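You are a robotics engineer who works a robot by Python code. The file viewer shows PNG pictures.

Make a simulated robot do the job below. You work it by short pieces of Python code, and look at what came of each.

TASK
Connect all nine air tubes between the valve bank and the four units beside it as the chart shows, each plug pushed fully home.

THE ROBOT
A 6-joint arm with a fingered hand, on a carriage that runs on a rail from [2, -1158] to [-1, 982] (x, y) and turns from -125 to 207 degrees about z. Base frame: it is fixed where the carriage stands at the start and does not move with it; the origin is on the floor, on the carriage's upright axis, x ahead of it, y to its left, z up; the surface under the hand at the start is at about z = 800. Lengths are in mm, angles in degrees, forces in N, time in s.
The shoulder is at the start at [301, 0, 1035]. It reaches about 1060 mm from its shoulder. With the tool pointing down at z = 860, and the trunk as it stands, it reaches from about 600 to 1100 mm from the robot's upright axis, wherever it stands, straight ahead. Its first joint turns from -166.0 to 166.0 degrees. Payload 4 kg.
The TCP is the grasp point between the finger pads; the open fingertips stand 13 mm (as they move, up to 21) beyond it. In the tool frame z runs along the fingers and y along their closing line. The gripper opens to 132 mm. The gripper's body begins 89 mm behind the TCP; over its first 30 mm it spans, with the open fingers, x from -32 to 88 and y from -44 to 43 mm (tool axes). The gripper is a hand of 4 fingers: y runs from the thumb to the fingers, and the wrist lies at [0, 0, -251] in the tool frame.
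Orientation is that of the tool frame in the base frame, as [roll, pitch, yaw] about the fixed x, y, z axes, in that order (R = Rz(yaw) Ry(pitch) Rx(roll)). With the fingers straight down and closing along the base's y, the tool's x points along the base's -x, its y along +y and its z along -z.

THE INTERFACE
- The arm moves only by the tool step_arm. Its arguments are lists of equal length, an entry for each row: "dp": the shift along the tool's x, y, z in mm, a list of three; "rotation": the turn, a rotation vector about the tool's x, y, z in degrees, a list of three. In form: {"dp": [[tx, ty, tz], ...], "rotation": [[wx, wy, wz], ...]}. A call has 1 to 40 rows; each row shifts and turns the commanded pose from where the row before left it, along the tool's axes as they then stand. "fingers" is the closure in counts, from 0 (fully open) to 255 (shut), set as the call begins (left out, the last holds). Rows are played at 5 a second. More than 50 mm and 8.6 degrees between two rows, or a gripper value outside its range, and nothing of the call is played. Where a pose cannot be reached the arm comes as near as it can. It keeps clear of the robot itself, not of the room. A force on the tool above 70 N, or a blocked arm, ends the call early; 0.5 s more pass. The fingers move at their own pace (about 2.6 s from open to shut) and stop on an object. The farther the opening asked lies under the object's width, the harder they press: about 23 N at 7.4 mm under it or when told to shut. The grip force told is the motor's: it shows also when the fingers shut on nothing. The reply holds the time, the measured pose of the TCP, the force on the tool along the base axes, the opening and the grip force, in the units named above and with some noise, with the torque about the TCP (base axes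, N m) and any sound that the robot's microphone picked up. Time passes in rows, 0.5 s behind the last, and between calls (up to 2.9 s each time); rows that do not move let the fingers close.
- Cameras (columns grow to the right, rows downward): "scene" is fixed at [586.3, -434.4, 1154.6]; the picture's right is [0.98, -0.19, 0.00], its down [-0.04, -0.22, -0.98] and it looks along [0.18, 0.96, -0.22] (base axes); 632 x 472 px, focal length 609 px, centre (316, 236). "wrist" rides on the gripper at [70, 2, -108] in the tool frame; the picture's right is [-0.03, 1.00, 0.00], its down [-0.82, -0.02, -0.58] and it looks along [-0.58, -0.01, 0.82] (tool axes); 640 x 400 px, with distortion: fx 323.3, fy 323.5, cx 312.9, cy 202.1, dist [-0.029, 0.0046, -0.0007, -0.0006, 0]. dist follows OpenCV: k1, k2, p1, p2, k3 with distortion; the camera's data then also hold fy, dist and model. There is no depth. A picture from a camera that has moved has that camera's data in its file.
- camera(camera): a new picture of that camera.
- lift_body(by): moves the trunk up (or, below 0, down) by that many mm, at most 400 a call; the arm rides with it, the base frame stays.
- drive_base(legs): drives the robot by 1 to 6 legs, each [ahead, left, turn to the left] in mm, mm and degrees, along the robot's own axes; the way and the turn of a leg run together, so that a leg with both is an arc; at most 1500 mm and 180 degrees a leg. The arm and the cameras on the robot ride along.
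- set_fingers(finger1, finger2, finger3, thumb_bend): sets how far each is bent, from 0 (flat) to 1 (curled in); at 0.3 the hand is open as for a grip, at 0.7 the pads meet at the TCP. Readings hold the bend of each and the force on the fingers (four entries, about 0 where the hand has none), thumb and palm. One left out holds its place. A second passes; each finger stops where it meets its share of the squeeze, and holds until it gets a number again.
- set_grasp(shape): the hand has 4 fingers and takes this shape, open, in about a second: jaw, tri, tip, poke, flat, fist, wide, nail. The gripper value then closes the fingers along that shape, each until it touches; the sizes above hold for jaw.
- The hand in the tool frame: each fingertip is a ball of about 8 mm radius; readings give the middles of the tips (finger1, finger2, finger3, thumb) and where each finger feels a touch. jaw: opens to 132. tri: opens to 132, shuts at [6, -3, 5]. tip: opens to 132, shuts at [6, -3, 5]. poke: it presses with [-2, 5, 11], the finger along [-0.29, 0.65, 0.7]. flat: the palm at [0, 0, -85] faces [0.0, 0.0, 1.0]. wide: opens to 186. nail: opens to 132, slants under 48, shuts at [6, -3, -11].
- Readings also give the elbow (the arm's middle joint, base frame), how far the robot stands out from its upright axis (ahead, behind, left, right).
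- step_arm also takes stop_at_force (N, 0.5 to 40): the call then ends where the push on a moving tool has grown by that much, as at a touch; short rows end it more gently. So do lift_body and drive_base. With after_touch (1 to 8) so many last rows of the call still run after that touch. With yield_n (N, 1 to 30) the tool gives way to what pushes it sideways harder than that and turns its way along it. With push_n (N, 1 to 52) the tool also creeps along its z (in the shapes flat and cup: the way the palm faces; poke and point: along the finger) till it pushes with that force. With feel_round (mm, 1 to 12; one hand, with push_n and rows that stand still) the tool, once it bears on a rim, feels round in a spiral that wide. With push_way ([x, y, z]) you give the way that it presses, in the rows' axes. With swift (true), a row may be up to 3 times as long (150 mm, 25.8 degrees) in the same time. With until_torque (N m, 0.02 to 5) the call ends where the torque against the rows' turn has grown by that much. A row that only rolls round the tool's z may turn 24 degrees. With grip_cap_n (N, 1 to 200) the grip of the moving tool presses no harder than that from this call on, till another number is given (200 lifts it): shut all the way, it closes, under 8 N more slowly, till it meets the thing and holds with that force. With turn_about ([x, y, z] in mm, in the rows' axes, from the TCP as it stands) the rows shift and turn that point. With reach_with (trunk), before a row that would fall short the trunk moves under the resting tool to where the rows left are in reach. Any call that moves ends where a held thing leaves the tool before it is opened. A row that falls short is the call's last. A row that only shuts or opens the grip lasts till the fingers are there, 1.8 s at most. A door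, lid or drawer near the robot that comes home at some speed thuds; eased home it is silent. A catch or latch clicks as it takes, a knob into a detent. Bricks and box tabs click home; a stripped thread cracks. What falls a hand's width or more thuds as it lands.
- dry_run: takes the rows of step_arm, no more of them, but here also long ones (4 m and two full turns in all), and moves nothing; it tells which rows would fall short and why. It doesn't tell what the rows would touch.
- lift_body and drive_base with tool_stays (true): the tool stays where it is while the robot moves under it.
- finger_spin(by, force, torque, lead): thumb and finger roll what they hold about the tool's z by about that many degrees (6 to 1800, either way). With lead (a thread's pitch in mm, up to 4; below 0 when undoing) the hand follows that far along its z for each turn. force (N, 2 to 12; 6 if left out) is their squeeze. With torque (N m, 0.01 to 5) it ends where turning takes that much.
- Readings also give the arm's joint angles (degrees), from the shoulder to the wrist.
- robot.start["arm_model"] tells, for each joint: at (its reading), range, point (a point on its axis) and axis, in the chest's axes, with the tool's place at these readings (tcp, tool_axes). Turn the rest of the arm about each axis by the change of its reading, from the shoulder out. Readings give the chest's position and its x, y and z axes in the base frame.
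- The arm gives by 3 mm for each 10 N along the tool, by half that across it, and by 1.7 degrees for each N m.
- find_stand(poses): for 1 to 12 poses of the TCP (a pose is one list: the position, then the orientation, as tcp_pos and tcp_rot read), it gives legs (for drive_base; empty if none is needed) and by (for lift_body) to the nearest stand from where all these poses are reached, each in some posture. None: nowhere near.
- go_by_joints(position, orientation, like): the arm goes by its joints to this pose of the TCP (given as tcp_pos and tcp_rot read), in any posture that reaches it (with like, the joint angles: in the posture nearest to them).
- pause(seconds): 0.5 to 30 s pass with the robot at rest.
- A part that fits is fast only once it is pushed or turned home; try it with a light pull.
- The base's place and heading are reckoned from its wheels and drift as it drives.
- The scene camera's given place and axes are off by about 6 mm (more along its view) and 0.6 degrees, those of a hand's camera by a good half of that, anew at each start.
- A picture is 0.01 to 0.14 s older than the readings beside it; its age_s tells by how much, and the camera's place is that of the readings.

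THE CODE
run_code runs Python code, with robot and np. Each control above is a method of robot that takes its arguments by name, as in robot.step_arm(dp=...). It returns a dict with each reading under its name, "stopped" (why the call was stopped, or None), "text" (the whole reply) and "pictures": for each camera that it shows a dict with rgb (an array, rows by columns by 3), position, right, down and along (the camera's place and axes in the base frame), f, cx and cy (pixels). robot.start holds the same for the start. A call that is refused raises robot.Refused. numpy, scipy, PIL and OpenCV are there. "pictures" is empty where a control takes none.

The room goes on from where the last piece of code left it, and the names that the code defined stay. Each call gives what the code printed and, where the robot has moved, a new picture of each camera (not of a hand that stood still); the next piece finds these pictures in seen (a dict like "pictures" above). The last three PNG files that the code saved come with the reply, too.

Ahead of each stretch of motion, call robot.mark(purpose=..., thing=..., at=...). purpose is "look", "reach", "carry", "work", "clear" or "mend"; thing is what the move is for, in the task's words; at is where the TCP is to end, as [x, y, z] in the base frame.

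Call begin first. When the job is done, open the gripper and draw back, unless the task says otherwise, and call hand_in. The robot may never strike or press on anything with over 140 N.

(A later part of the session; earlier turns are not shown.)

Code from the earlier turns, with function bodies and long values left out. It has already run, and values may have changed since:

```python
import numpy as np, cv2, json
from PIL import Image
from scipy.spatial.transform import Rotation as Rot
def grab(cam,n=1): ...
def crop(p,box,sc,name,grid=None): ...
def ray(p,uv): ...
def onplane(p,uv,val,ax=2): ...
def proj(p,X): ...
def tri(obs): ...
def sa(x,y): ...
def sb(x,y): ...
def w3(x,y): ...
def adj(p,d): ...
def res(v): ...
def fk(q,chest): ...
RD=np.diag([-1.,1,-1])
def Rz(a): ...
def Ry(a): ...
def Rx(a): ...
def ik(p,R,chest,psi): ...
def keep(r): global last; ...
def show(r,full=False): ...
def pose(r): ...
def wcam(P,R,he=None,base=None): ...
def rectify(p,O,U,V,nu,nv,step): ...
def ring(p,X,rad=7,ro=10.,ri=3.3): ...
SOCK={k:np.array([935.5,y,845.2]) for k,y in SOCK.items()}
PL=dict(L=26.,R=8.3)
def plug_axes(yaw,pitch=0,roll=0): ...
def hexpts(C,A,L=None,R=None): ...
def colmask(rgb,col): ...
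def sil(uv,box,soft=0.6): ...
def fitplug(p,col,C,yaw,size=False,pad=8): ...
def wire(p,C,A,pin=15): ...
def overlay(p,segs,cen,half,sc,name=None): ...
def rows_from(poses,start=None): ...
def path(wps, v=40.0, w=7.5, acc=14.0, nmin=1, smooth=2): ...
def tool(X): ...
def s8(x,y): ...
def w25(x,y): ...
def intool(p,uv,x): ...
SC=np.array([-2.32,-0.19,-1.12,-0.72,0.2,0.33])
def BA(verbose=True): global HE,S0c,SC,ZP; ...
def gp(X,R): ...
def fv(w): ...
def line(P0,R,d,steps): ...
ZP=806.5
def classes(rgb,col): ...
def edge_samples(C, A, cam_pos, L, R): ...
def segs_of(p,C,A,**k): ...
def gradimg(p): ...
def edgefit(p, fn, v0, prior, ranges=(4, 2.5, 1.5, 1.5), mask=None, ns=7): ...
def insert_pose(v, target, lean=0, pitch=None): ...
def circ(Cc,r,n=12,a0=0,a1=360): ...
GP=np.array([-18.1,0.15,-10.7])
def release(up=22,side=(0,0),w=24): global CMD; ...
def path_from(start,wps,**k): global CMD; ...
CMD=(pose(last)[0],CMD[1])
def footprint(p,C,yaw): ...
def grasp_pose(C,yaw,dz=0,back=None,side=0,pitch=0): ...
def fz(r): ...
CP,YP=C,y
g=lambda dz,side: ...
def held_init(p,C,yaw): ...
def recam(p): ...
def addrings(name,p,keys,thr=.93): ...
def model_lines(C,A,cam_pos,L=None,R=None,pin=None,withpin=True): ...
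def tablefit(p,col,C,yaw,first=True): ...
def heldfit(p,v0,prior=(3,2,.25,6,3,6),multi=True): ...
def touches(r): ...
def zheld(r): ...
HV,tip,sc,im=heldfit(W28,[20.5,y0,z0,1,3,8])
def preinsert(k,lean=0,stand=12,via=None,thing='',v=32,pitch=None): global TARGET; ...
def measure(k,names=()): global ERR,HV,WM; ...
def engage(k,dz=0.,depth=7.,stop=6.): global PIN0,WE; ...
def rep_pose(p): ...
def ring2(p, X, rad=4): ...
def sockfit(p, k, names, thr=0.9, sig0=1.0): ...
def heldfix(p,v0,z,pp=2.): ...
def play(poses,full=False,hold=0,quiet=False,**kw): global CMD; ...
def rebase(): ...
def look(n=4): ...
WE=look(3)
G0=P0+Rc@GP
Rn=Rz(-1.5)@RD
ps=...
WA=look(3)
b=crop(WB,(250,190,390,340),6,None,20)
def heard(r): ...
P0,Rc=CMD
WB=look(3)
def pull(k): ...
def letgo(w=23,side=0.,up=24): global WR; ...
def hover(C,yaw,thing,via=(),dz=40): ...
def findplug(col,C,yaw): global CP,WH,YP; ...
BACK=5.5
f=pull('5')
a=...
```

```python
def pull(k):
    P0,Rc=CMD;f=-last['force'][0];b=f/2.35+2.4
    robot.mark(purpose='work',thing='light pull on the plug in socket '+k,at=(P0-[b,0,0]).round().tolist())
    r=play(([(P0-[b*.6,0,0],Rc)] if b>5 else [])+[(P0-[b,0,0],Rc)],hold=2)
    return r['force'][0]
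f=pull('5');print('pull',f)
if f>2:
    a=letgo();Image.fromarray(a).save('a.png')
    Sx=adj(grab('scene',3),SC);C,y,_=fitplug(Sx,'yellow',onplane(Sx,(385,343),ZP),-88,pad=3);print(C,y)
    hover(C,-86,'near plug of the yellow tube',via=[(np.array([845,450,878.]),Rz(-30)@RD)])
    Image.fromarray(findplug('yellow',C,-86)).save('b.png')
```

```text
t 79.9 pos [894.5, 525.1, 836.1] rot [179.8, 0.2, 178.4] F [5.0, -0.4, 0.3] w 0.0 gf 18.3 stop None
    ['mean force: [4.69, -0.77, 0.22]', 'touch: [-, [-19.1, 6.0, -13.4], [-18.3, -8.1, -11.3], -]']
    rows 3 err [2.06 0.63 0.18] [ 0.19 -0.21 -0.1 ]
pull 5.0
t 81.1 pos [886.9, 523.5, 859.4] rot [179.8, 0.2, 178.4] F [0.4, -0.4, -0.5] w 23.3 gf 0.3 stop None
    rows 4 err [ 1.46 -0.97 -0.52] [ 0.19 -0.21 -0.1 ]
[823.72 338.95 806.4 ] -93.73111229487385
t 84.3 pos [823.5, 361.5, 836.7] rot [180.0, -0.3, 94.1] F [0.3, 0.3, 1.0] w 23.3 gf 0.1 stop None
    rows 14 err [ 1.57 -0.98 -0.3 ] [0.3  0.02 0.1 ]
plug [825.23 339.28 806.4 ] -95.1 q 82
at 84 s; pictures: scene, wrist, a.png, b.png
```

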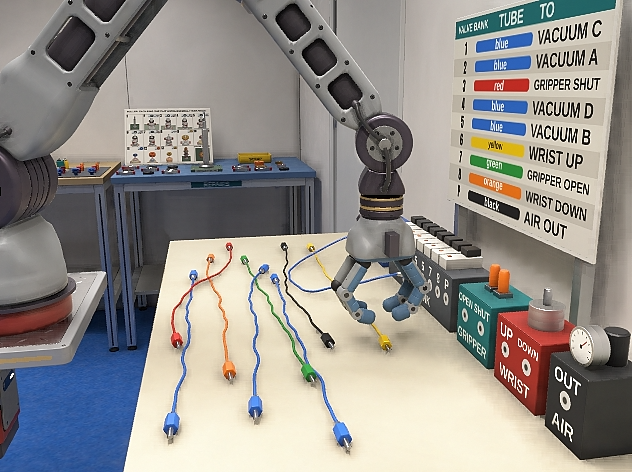

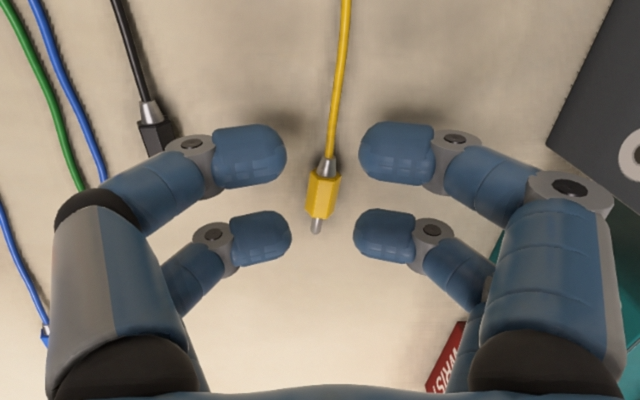

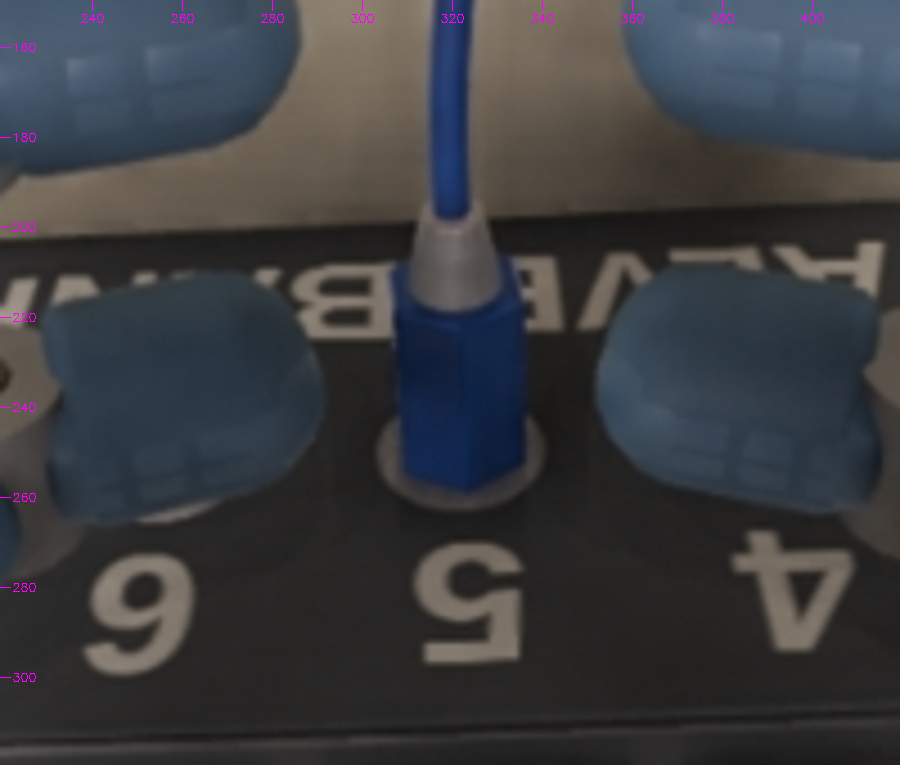

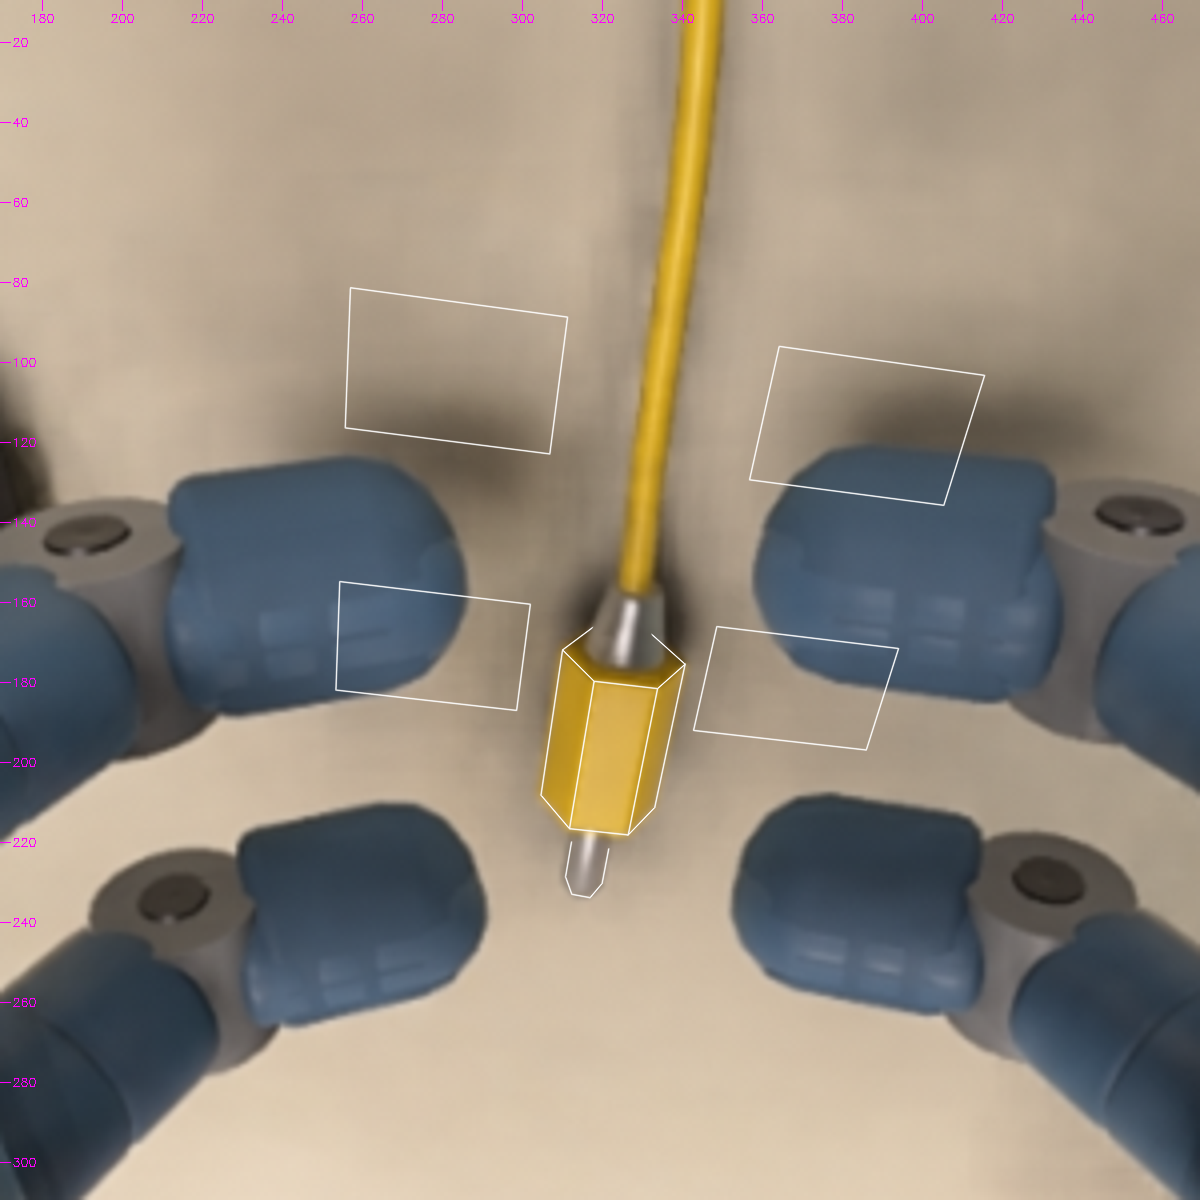

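```python
def grasp(thing,side=0.,pitch=1.,slide=0.):
    global HV,WG,ZH
    g=lambda dz,s_:grasp_pose(CP,YP,dz=dz,side=s_,pitch=pitch)
    robot.mark(purpose='reach',thing=thing,at=g(0,side+slide)[0].round().tolist())
    r=play(path([g(13,side)],v=18,acc=10)+[g(6,side),g(2,side+slide*.6),g(-.5,side+slide)],hold=2)
    if not 2.<fz(r)<6.5: r=play([CMD]*2,push_n=3.5)
    r=play([CMD]*6,True,push_n=3,grip_cap_n=5,fingers=255)
    WG=look(3);z0,y0=zheld(r);ZH=10.0
    HV,tip,sc,im=heldfix(WG,[18+BACK,y0,10,0,pitch,0],ZH,pp=.3);print('held',HV,round(sc),'touch',z0,y0)
    Image.fromarray(im).save('b.png')
    ff=r['finger forces'];return min(ff[1],ff[2])>1.8
def carry(k,thing,lean=0,stand=11,via=(),v=32,lift=22):
    Pt,Rt=insert_pose(HV,SOCK[k]+[-stand,0,0],lean=lean)
    robot.mark(purpose='carry',thing=thing,at=Pt.round().tolist())
    P0,Rc=CMD
    head=[(P0+[0,0,7],Rc),(P0+[0,0,lift],Rc)]
    wps=(via(Pt,Rt) if callable(via) else list(via))+[(Pt+[-20,0,8],Rt),(Pt,Rt)]
    return play(head+path_from(head[-1],wps,v=v,acc=13))
def measure(k,names=(),thr=.9):
    global HV,WM,ERR
    WM=look(5);P,R=WM['PR'];z0,y0=zheld(last)
    HV,tip,sc,im=heldfix(WM,HV,ZH,pp=1.5);Q=R@RD.T
    tw=P+Q@tip;ax=Q@plug_axes(*HV[3:])[:,0]
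    X,ob,d=sockfit(WM,k,names,thr)
    print('held',HV,'q',round(sc),'touch z',z0,'| tip',tw,'axis yaw/pitch',np.degrees(ax[1:]).round(1),'| socket',X,ob,'d',d)
    ERR=X-tw;print('to go',ERR)
    im2=overlay(WM,[tuple(proj(WM,np.array(e))) for e in circ(X,9.9,24)],(320,250),120,3)
    Image.fromarray(np.hstack([im,im2])).save('a.png')
if grasp('near plug of the yellow tube'):
    r=carry('UP','near plug of the yellow tube to WRIST UP',via=[(np.array([828,270,852.]),Rz(-55)@RD)])
    if not r['stopped']: measure('UP',['DOWN','SHUT'])
```

```text
t 86.0 pos [828.8, 362.8, 798.0] rot [180.0, -1.2, 84.8] F [0.3, -0.3, 3.7] w 23.8 gf 0.1 stop None
    ['mean force: [-0.37, -0.48, 1.94]', 'touch: [-, [-20.6, 16.9, -3.9], [-22.0, -16.4, -4.2], -]']
    rows 8 err [ 1.6  -0.18  1.18] [ 0.2  -0.02 -0.08]
t 86.8 pos [829.0, 362.7, 798.4] rot [179.9, -1.1, 84.9] F [0.0, -0.9, 3.9] w 24.1 gf 0.0 stop None
    ['mean force: [-0.32, -0.68, 3.85]', 'touch: [-, [-22.1, 15.8, -3.0], [-22.4, -16.0, -3.1], -]']
    rows 2 err [ 1.8  -0.28  1.58] [ 0.09 -0.11  0.02]
t 89.2 pos [829.2, 362.8, 798.4] rot [179.9, -1.3, 85.1] F [0.6, 0.2, 2.3] w 4.5 gf 5.2 stop None
    ['mean force: [0.59, -0.37, 3.1]', 'touch: [[18.2, 6.3, -1.6], [-18.4, 7.3, -9.9], [-17.8, -7.0, -10.0], [18.5, -8.0, -2.8]]']
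   bend [0.75, 0.72, 0.72, 0.6] ff [1.2, 3.8, 3.6, 0.0, 0.3, 0.1] tips [[17.4, 6.3, -10.8], [-17.6, 13.5, -10.9], [-18.2, -14.5, -11.4], [17.9, -9.1, -10.2]] q [13.1, 39.2, 0.0, 107.0, 2.3, 34.0, -9.7] M [0.02, 0.04, 0.03]
    rows 6 err [ 2.   -0.18  0.  ] [ 0.29 -0.13  0.22]
held [22.72  0.18 10.13  0.57  1.59  5.33] 69 touch 9.95 0.1499999999999999
t 93.2 pos [872.2, 199.7, 834.8] rot [179.7, -1.5, 179.5] F [-0.5, -0.7, -0.1] w 4.1 gf 4.7 stop None
    ['touch: [-, [-20.1, 8.5, -8.9], [-18.3, -8.4, -9.4], -]']
    rows 18 err [ 0.94  0.39 -1.97] [ 0.31 -0.1   0.06]
held [22.1  -0.29 10.07  1.72  0.97 -0.97] q 63 touch z 9.15 | tip [921.94 199.53 844.95] axis yaw/pitch [ 1.2 -0.5] | socket [933.09 199.89 848.28] [('UP', 0.96), ('DOWN', 0.95)] d [0.24 0.62 2.01]
to go [11.15  0.36  3.33]
at 93 s; pictures: scene, wrist, b.png, a.png
```

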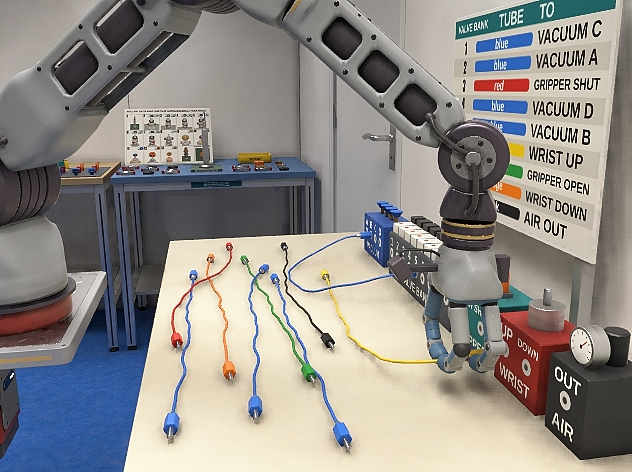

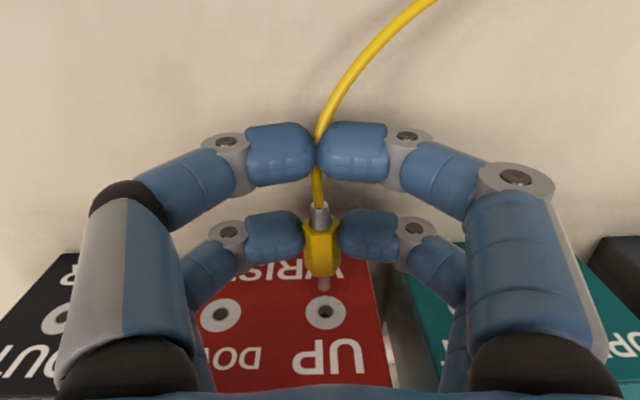

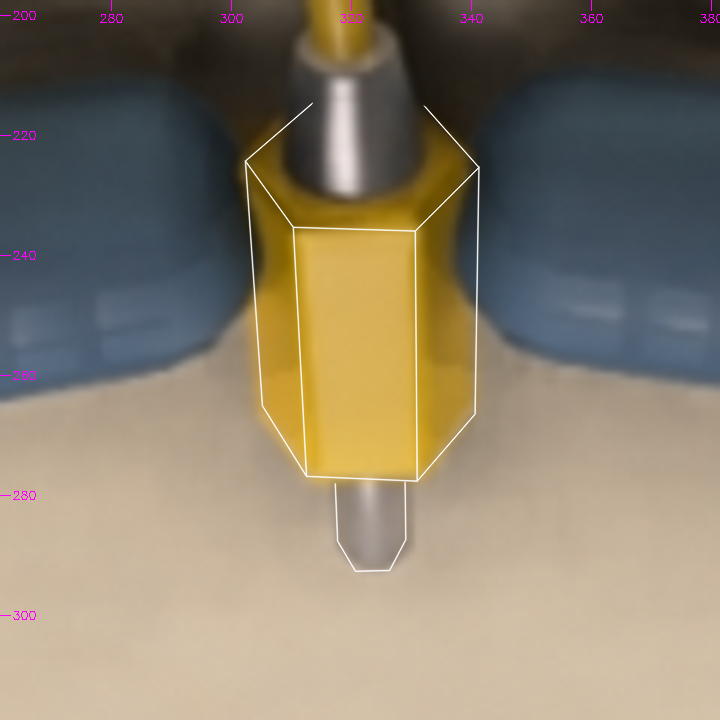

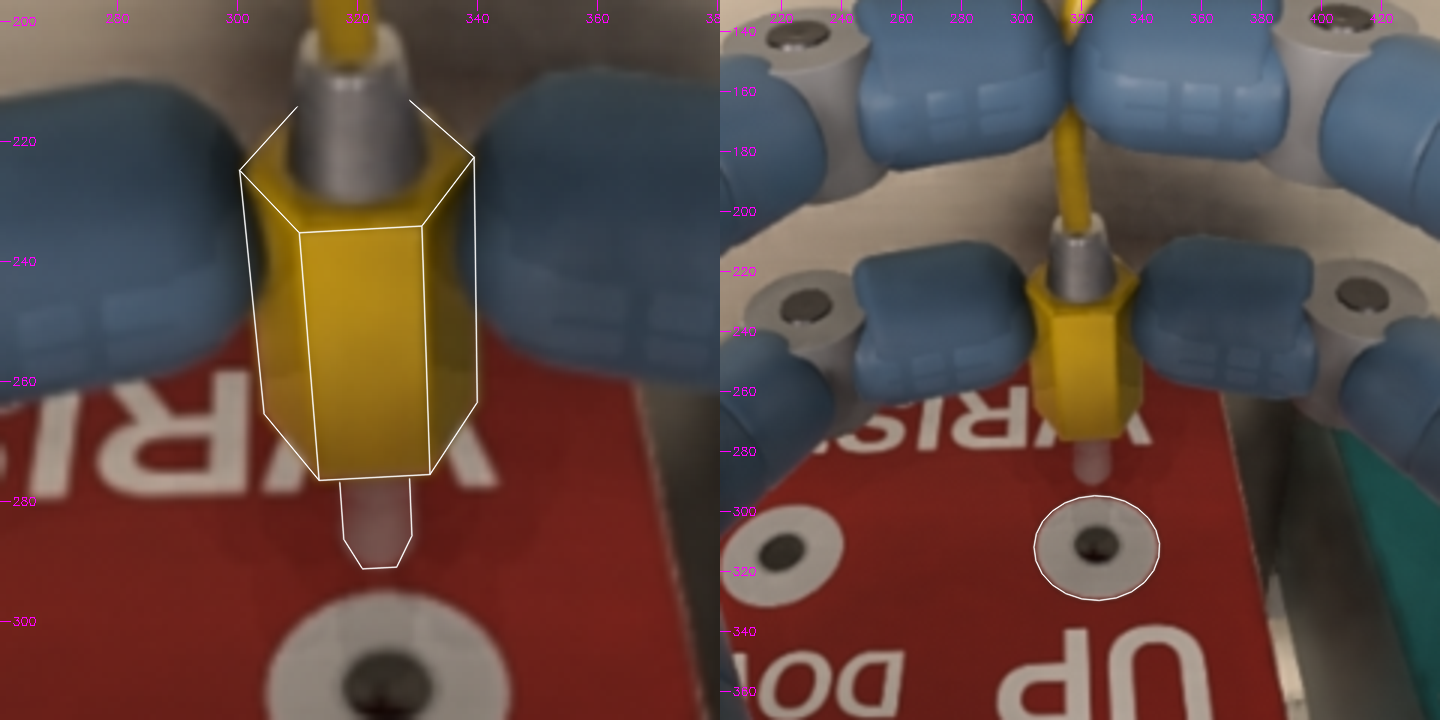

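```python
def engage(k,dz=0.4,depth=7.,stop=6.5):
    global PIN0,WE,XS
    P0,Rc=CMD;e=ERR+[0,0,dz];XS=P0[0]+e[0]
    robot.mark(purpose='work',thing='push the plug into socket '+k,at=(P0+e+[16,0,0]).round().tolist())
    lat=np.array([0,e[1],e[2]])
    ps=[(P0+lat*.7+[e[0]*.3,0,0],Rc),(P0+lat+[e[0]*.6,0,0],Rc),(P0+lat+[e[0]-1.8,0,0],Rc)]
    n=int(np.ceil((depth+1.8)/1.6));ps+=[(P0+lat+[e[0]-1.8+(depth+1.8)*(i+1)/n,0,0],Rc) for i in range(n)]
    r=play(ps,True,stop_at_force=stop,hold=1)
    d=CMD[0][0]-XS+min(0,r['force'][0])/2.4
    print('depth',round(d,1))
    WE=look(3);crop(WE,(250,190,390,340),6,'a.png',20)
    return d
d=engage('UP',dz=.5)
```

```text
t 95.4 pos [890.3, 198.3, 838.0] rot [179.8, -1.4, 179.5] F [-3.5, -0.5, 0.9] w 4.1 gf 5.5 stop None
    ['touch: [-, [-18.7, 8.0, -9.1], [-18.0, -7.3, -9.7], -]']
   bend [0.75, 0.72, 0.72, 0.6] ff [0.1, 3.3, 3.5, 0.0, 0.0, 0.0] tips [[17.4, 6.3, -10.8], [-18.0, 12.9, -10.8], [-18.2, -14.5, -11.4], [17.9, -9.1, -10.2]] q [25.3, 47.4, 0.0, 81.1, -0.4, 52.9, -114.3] M [-0.01, -0.06, -0.01]
    rows 10 err [ 0.65 -1.47 -2.11] [ 0.21 -0.2   0.07]
depth 5.5
at 95 s; pictures: scene, wrist, a.png
```

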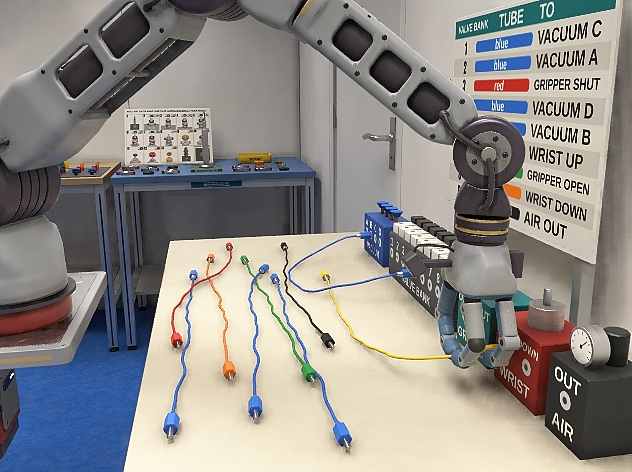

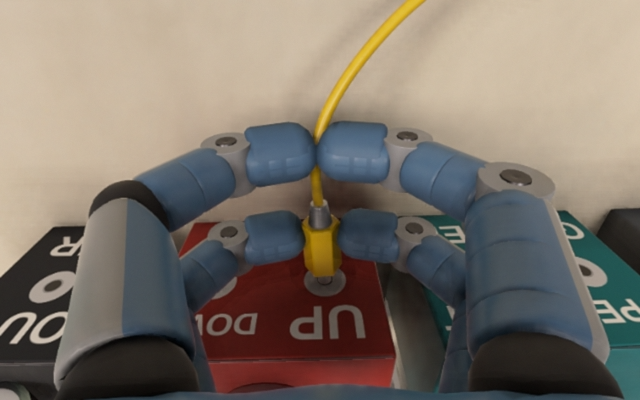

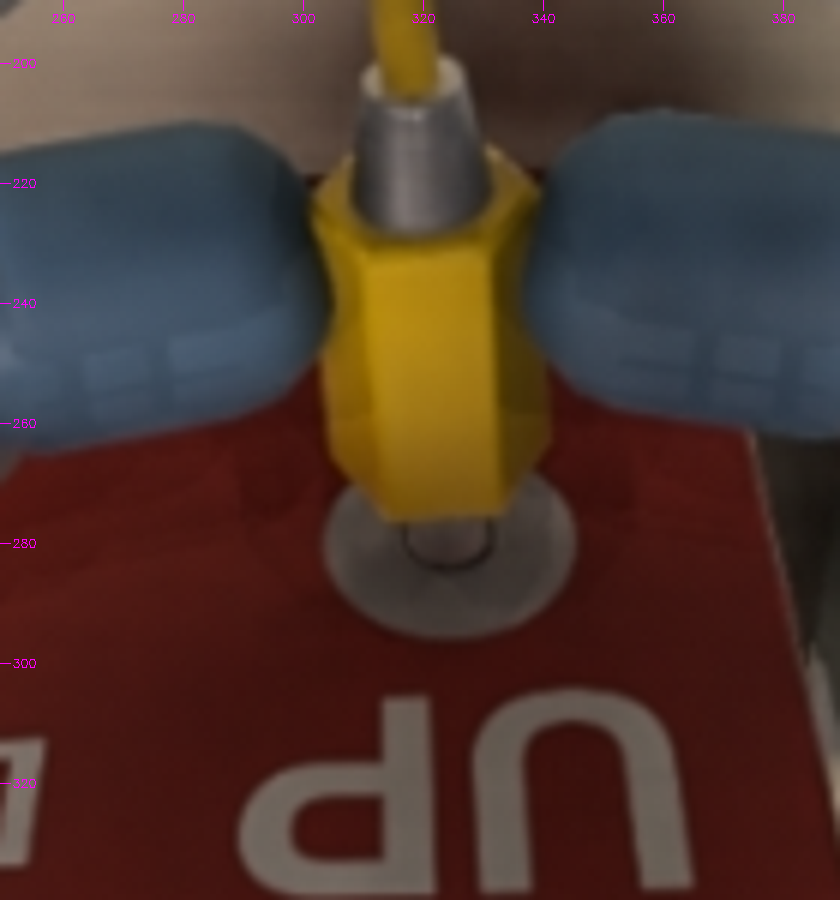

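```python
def home(k,extra=25.,cap=18):
    global WB
    P0,Rc=CMD;D=XS+extra-P0[0]
    robot.mark(purpose='work',thing='push the plug home in socket '+k,at=[round(XS+16.5),round(P0[1]),round(P0[2])])
    n=int(np.ceil((D-2.5)/2.2));st=[0,.5,2]+[(D-2.5)/n]*n
    r=play(line(P0,Rc,[1,0,0],st),True,stop_at_force=25,grip_cap_n=cap,hold=1)
    WB=look(3);crop(WB,(250,190,390,340),6,'a.png',20)
    return bool(heard(r))
ok=home('UP')
if ok: print('pull',pull('UP'))
```

```text
t 98.4 pos [902.4, 199.3, 840.8] rot [179.7, -1.7, 179.4] F [-20.5, -1.8, 7.0] w 3.6 gf 16.0 stop None
    ['touch: [-, [-15.8, 7.4, -6.4], [-15.7, -7.1, -6.4], -]']
   bend [0.76, 0.72, 0.73, 0.86] ff [0.0, 14.0, 11.3, 0.0, 0.0, 0.0] tips [[17.8, 3.9, -10.7], [-18.0, 12.9, -10.8], [-17.9, -11.6, -12.5], [18.7, -7.8, -10.7]] q [24.9, 48.9, 0.0, 77.8, -0.5, 54.9, -113.9] M [0.0, -0.13, 0.08]
    rows 12 err [-5.25 -0.47  0.69] [ 0.32  0.1  -0.04]
at 98 s; pictures: scene, wrist, a.png
```

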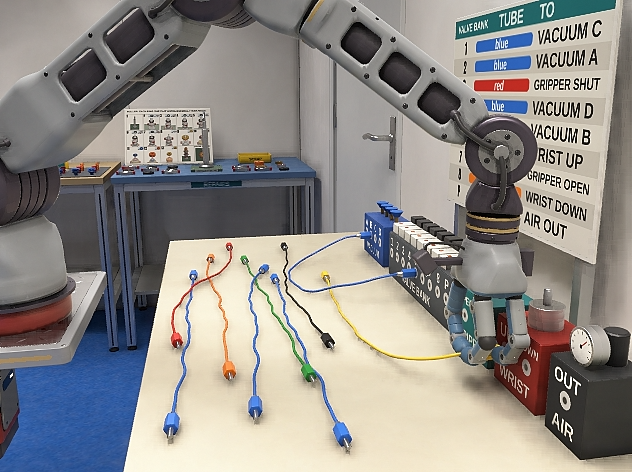

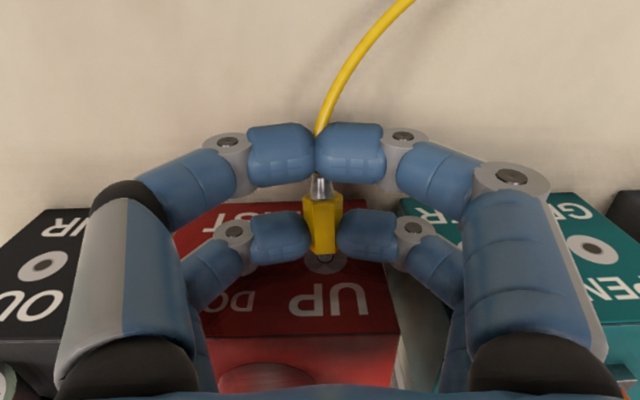

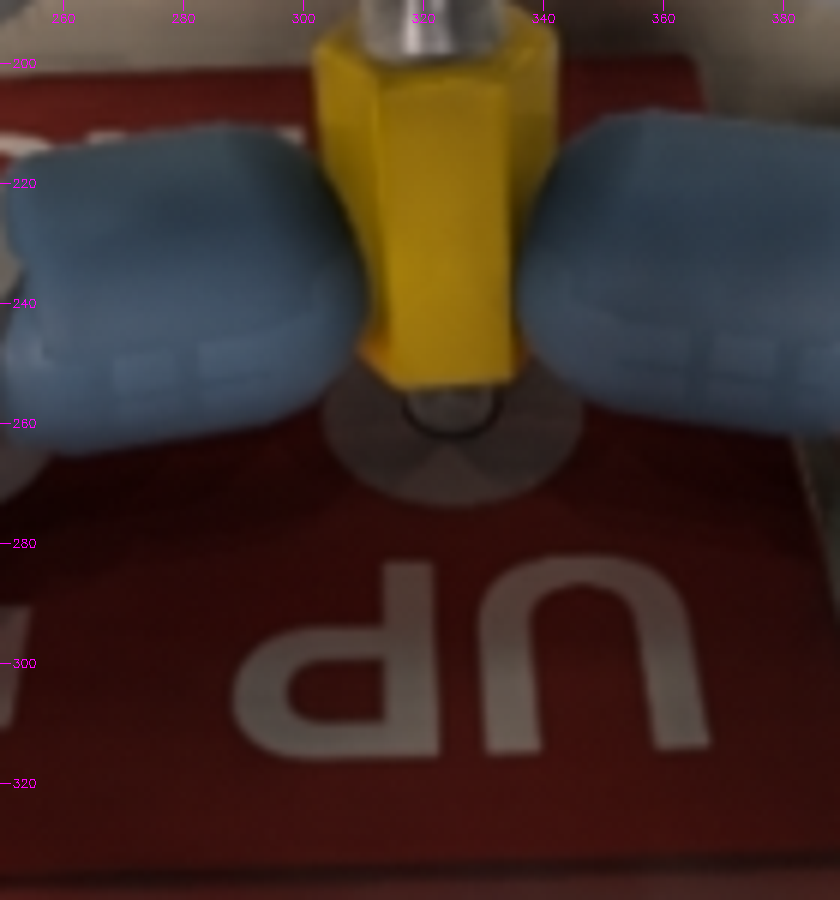

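```python
def tip_cmd():
    P,R=CMD;return P+R@RD.T@(HV[:3]+plug_axes(*HV[3:])[:,0]*(PL['L']/2+PL['pin']))
t=tip_cmd();SAX=np.array([WM['PR'][0][0]*0+933.1,t[1],t[2]]);print(SAX)
P0,Rc=CMD
robot.mark(purpose='mend',thing='yellow plug in WRIST UP',at=[887,200,838])
r=play([(P0+[-5,0,0],Rc),(P0+[-8,0,0],Rc)])
Rn=Rz(-.5)@RD
r=play([CMD,gp([SAX[0]-22,SAX[1],SAX[2]],Rn),gp([SAX[0]-27.5,SAX[1],SAX[2]-.6],Rn)],True,fingers=fv(21))
WA=look(3);a=crop(WA,(250,190,390,340),6,'a.png',20)
```

```text
[933.1  199.81 849.26]
t 99.1 pos [901.0, 199.6, 839.6] rot [179.7, -1.4, 179.5] F [0.3, -2.6, 2.1] w 2.9 gf 18.1 stop None
    ['touch: [-, [-16.0, 8.7, -5.8], [-15.8, -6.2, -7.5], -]']
    rows 2 err [ 1.35 -0.17 -0.51] [ 0.31 -0.2   0.06]
t 100.6 pos [889.7, 199.8, 836.9] rot [179.9, 0.2, 179.4] F [0.2, -1.1, 1.0] w 22.6 gf 0.0 stop None
   bend [0.69, 0.69, 0.69, 0.53] ff [0.1, 0.0, 0.0, 0.0, 0.0, 0.0] tips [[18.2, 19.1, -11.0], [-18.0, 18.7, -10.6], [-17.9, -18.5, -11.7], [18.7, -18.4, -11.5]] q [25.6, 46.7, 0.0, 83.0, 0.0, 50.2, -114.7] M [0.0, 0.01, 0.01]
    rows 3 err [ 2.2  -0.01 -1.06] [ 0.1 -0.2 -0.1]
at 101 s; pictures: scene, wrist, a.png
```

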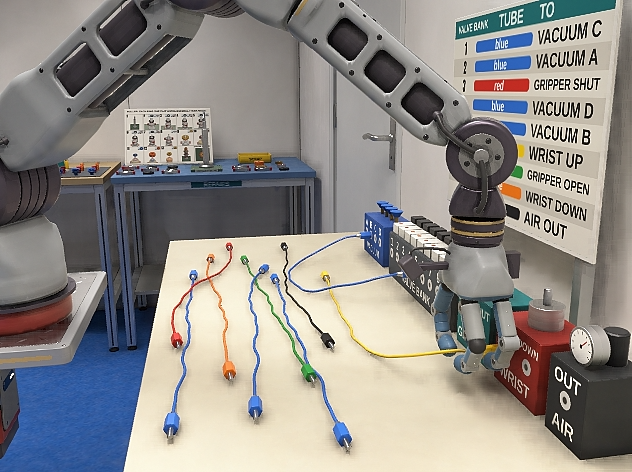

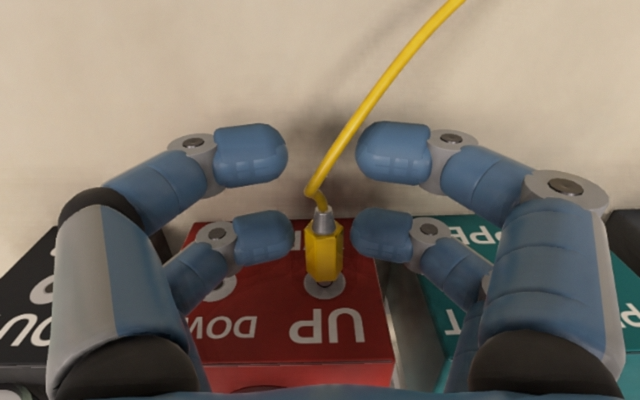

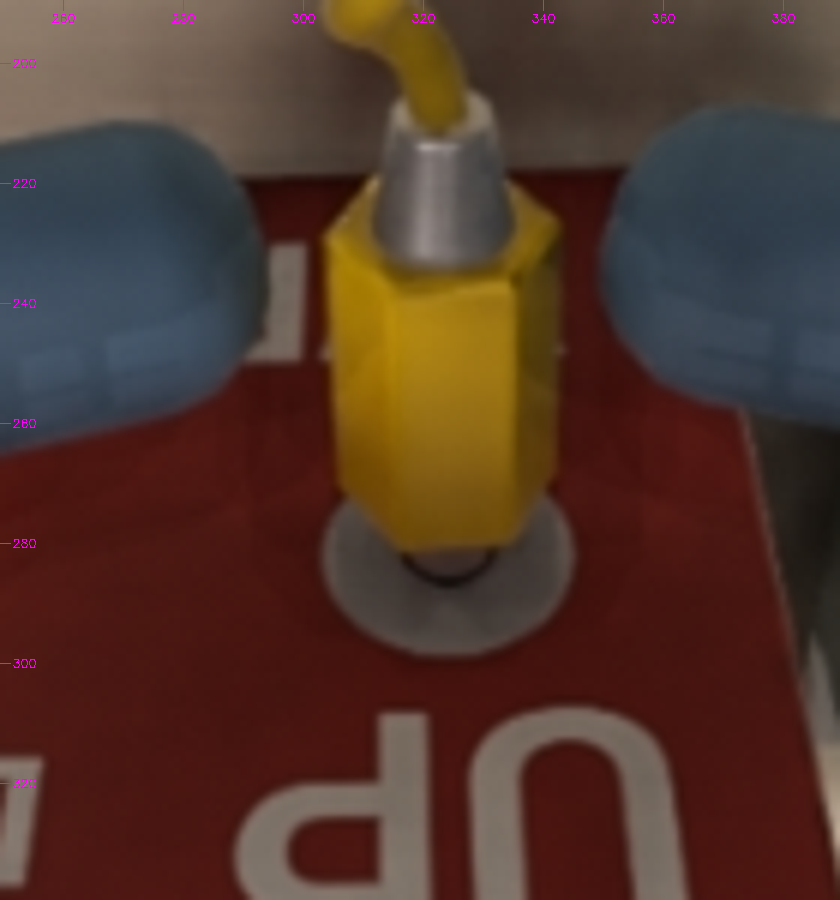

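```python
def firmpush(k,D=16.):
    global WB
    P0,Rc=CMD
    robot.mark(purpose='work',thing='push the plug home in socket '+k,at=(P0+[10,0,0]).round().tolist())
    r=play([CMD],True,fingers=255,grip_cap_n=18)
    n=int(np.ceil(D/2.3))
    r=play(line(P0,Rc,[1,0,0],[D/n]*n),True,stop_at_force=26,hold=1)
    WB=look(3);crop(WB,(250,190,390,340),6,'a.png',20)
    return bool(heard(r))
ok=firmpush('UP')
if ok: print('pull',pull('UP'))
```

```text
t 102.2 pos [889.6, 200.1, 836.8] rot [179.9, 0.1, 179.4] F [-1.0, 0.6, 0.0] w 4.6 gf 18.1 stop None
    ['mean force: [-0.11, 0.17, -0.04]', 'touch: [-, [-19.0, 7.9, -10.0], [-17.2, -7.6, -11.4], -]']
   bend [0.75, 0.72, 0.72, 0.61] ff [0.1, 3.9, 3.9, 0.1, 0.0, 0.0] tips [[18.1, 7.6, -8.6], [-17.7, 14.6, -10.8], [-18.3, -14.3, -11.5], [19.1, -8.1, -9.6]] q [25.5, 46.7, 0.0, 83.0, 0.0, 50.4, -114.7] M [0.0, 0.02, -0.03]
    rows 1 err [ 1.55  0.29 -0.89] [ 0.1 -0.1 -0.1]
t 104.1 pos [898.8, 198.7, 835.8] rot [179.7, 0.0, 179.5] F [-17.4, 1.1, 1.4] w 4.6 gf 18.7 stop None
    ['touch: [-, [-19.3, 8.1, -10.7], [-18.3, -6.8, -14.5], -]', 'heard: snap']
   bend [0.75, 0.73, 0.73, 0.86] ff [0.1, 15.5, 14.1, 0.0, 0.0, 0.0] tips [[18.5, 6.4, -10.7], [-18.5, 13.4, -11.9], [-17.9, -11.8, -13.1], [17.8, -8.0, -12.2]] q [25.2, 47.9, 0.0, 80.5, 0.2, 51.7, -114.5] M [0.01, -0.24, 0.04]
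    rows 8 err [-5.25 -1.11 -1.89] [ 0.3 -0.  -0. ]
t 105.0 pos [896.6, 199.9, 837.0] rot [179.7, 0.1, 179.6] F [5.5, 0.4, -0.5] w 4.4 gf 17.7 stop None
    ['mean force: [6.19, 0.09, 0.1]', 'touch: [-, [-17.7, 8.4, -11.1], [-17.8, -6.7, -12.8], -]']
    rows 4 err [ 2.35  0.09 -0.69] [ 0.3 -0.1  0.1]
pull 5.5
at 105 s; pictures: scene, wrist, a.png
```

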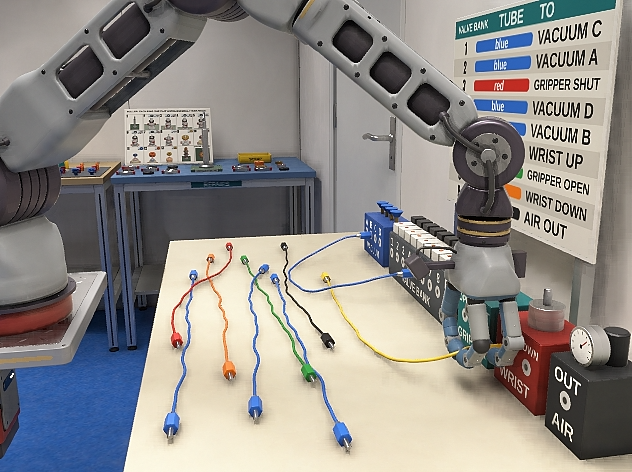

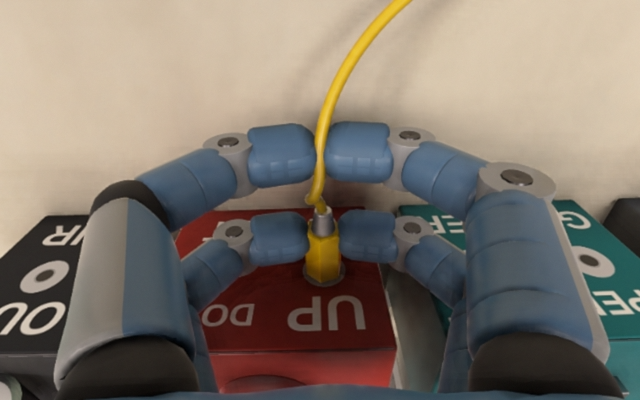

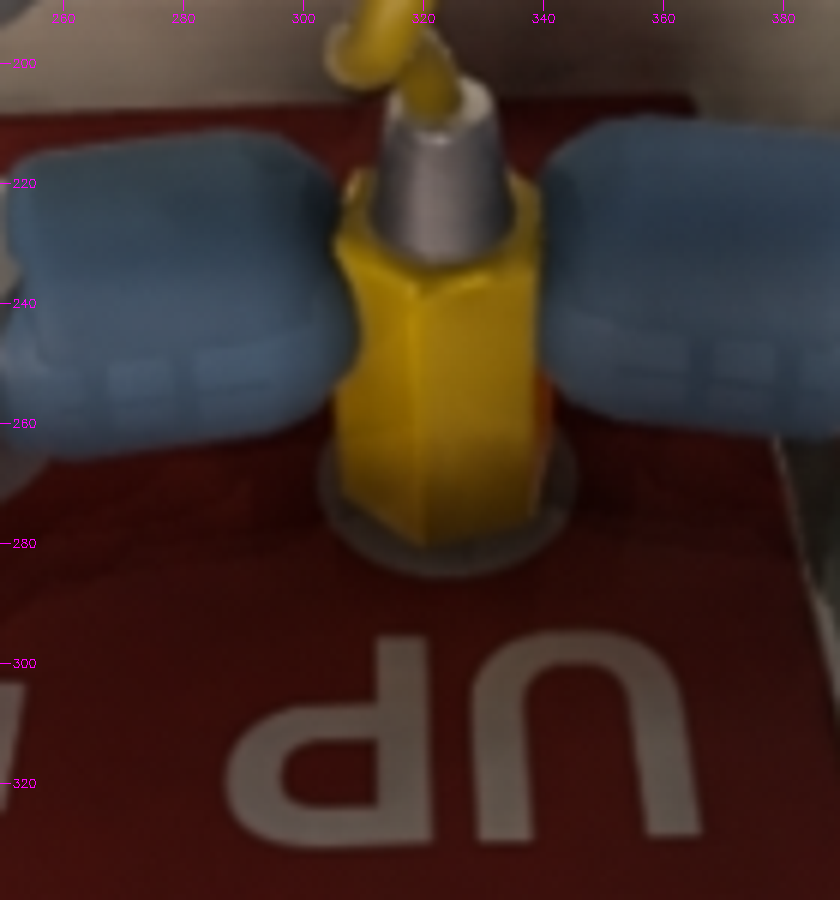

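```python
a=letgo();Image.fromarray(a).save('a.png')
def scene(n=3):
    global SX
    SX=adj(grab('scene',n),SC);return SX
Sx=scene();C,y,_=fitplug(Sx,'yellow',onplane(Sx,(326,276),ZP),88,pad=3);print(C,y)
crop(Sx,(270,220,520,400),6,'c.png',20)
hover(C,88,'far plug of the yellow tube',via=[(np.array([850,260,885.]),Rz(10)@RD),(np.array([C[0]+5,C[1]-90,880.]),Rz(76)@RD)])
Image.fromarray(findplug('yellow',C,88)).save('b.png')
```

```text
t 106.3 pos [887.7, 199.4, 861.8] rot [179.7, 0.1, 179.5] F [-0.1, 0.1, -0.6] w 24.8 gf 0.0 stop None
    rows 4 err [ 0.45 -0.41  0.11] [ 0.3 -0.1  0. ]
[801.93 649.23 806.4 ] 88.77189893578189
t 109.8 pos [799.5, 624.2, 837.6] rot [-179.8, 0.5, -92.0] F [-0.4, 0.6, 1.0] w 24.8 gf 0.0 stop None
    rows 15 err [-1.76 -1.43  0.6 ] [ 0.49 -0.22 -0.  ]
plug [802.57 653.78 806.4 ] 89.2 q 66
at 110 s; pictures: scene, wrist, a.png, c.png, b.png
```

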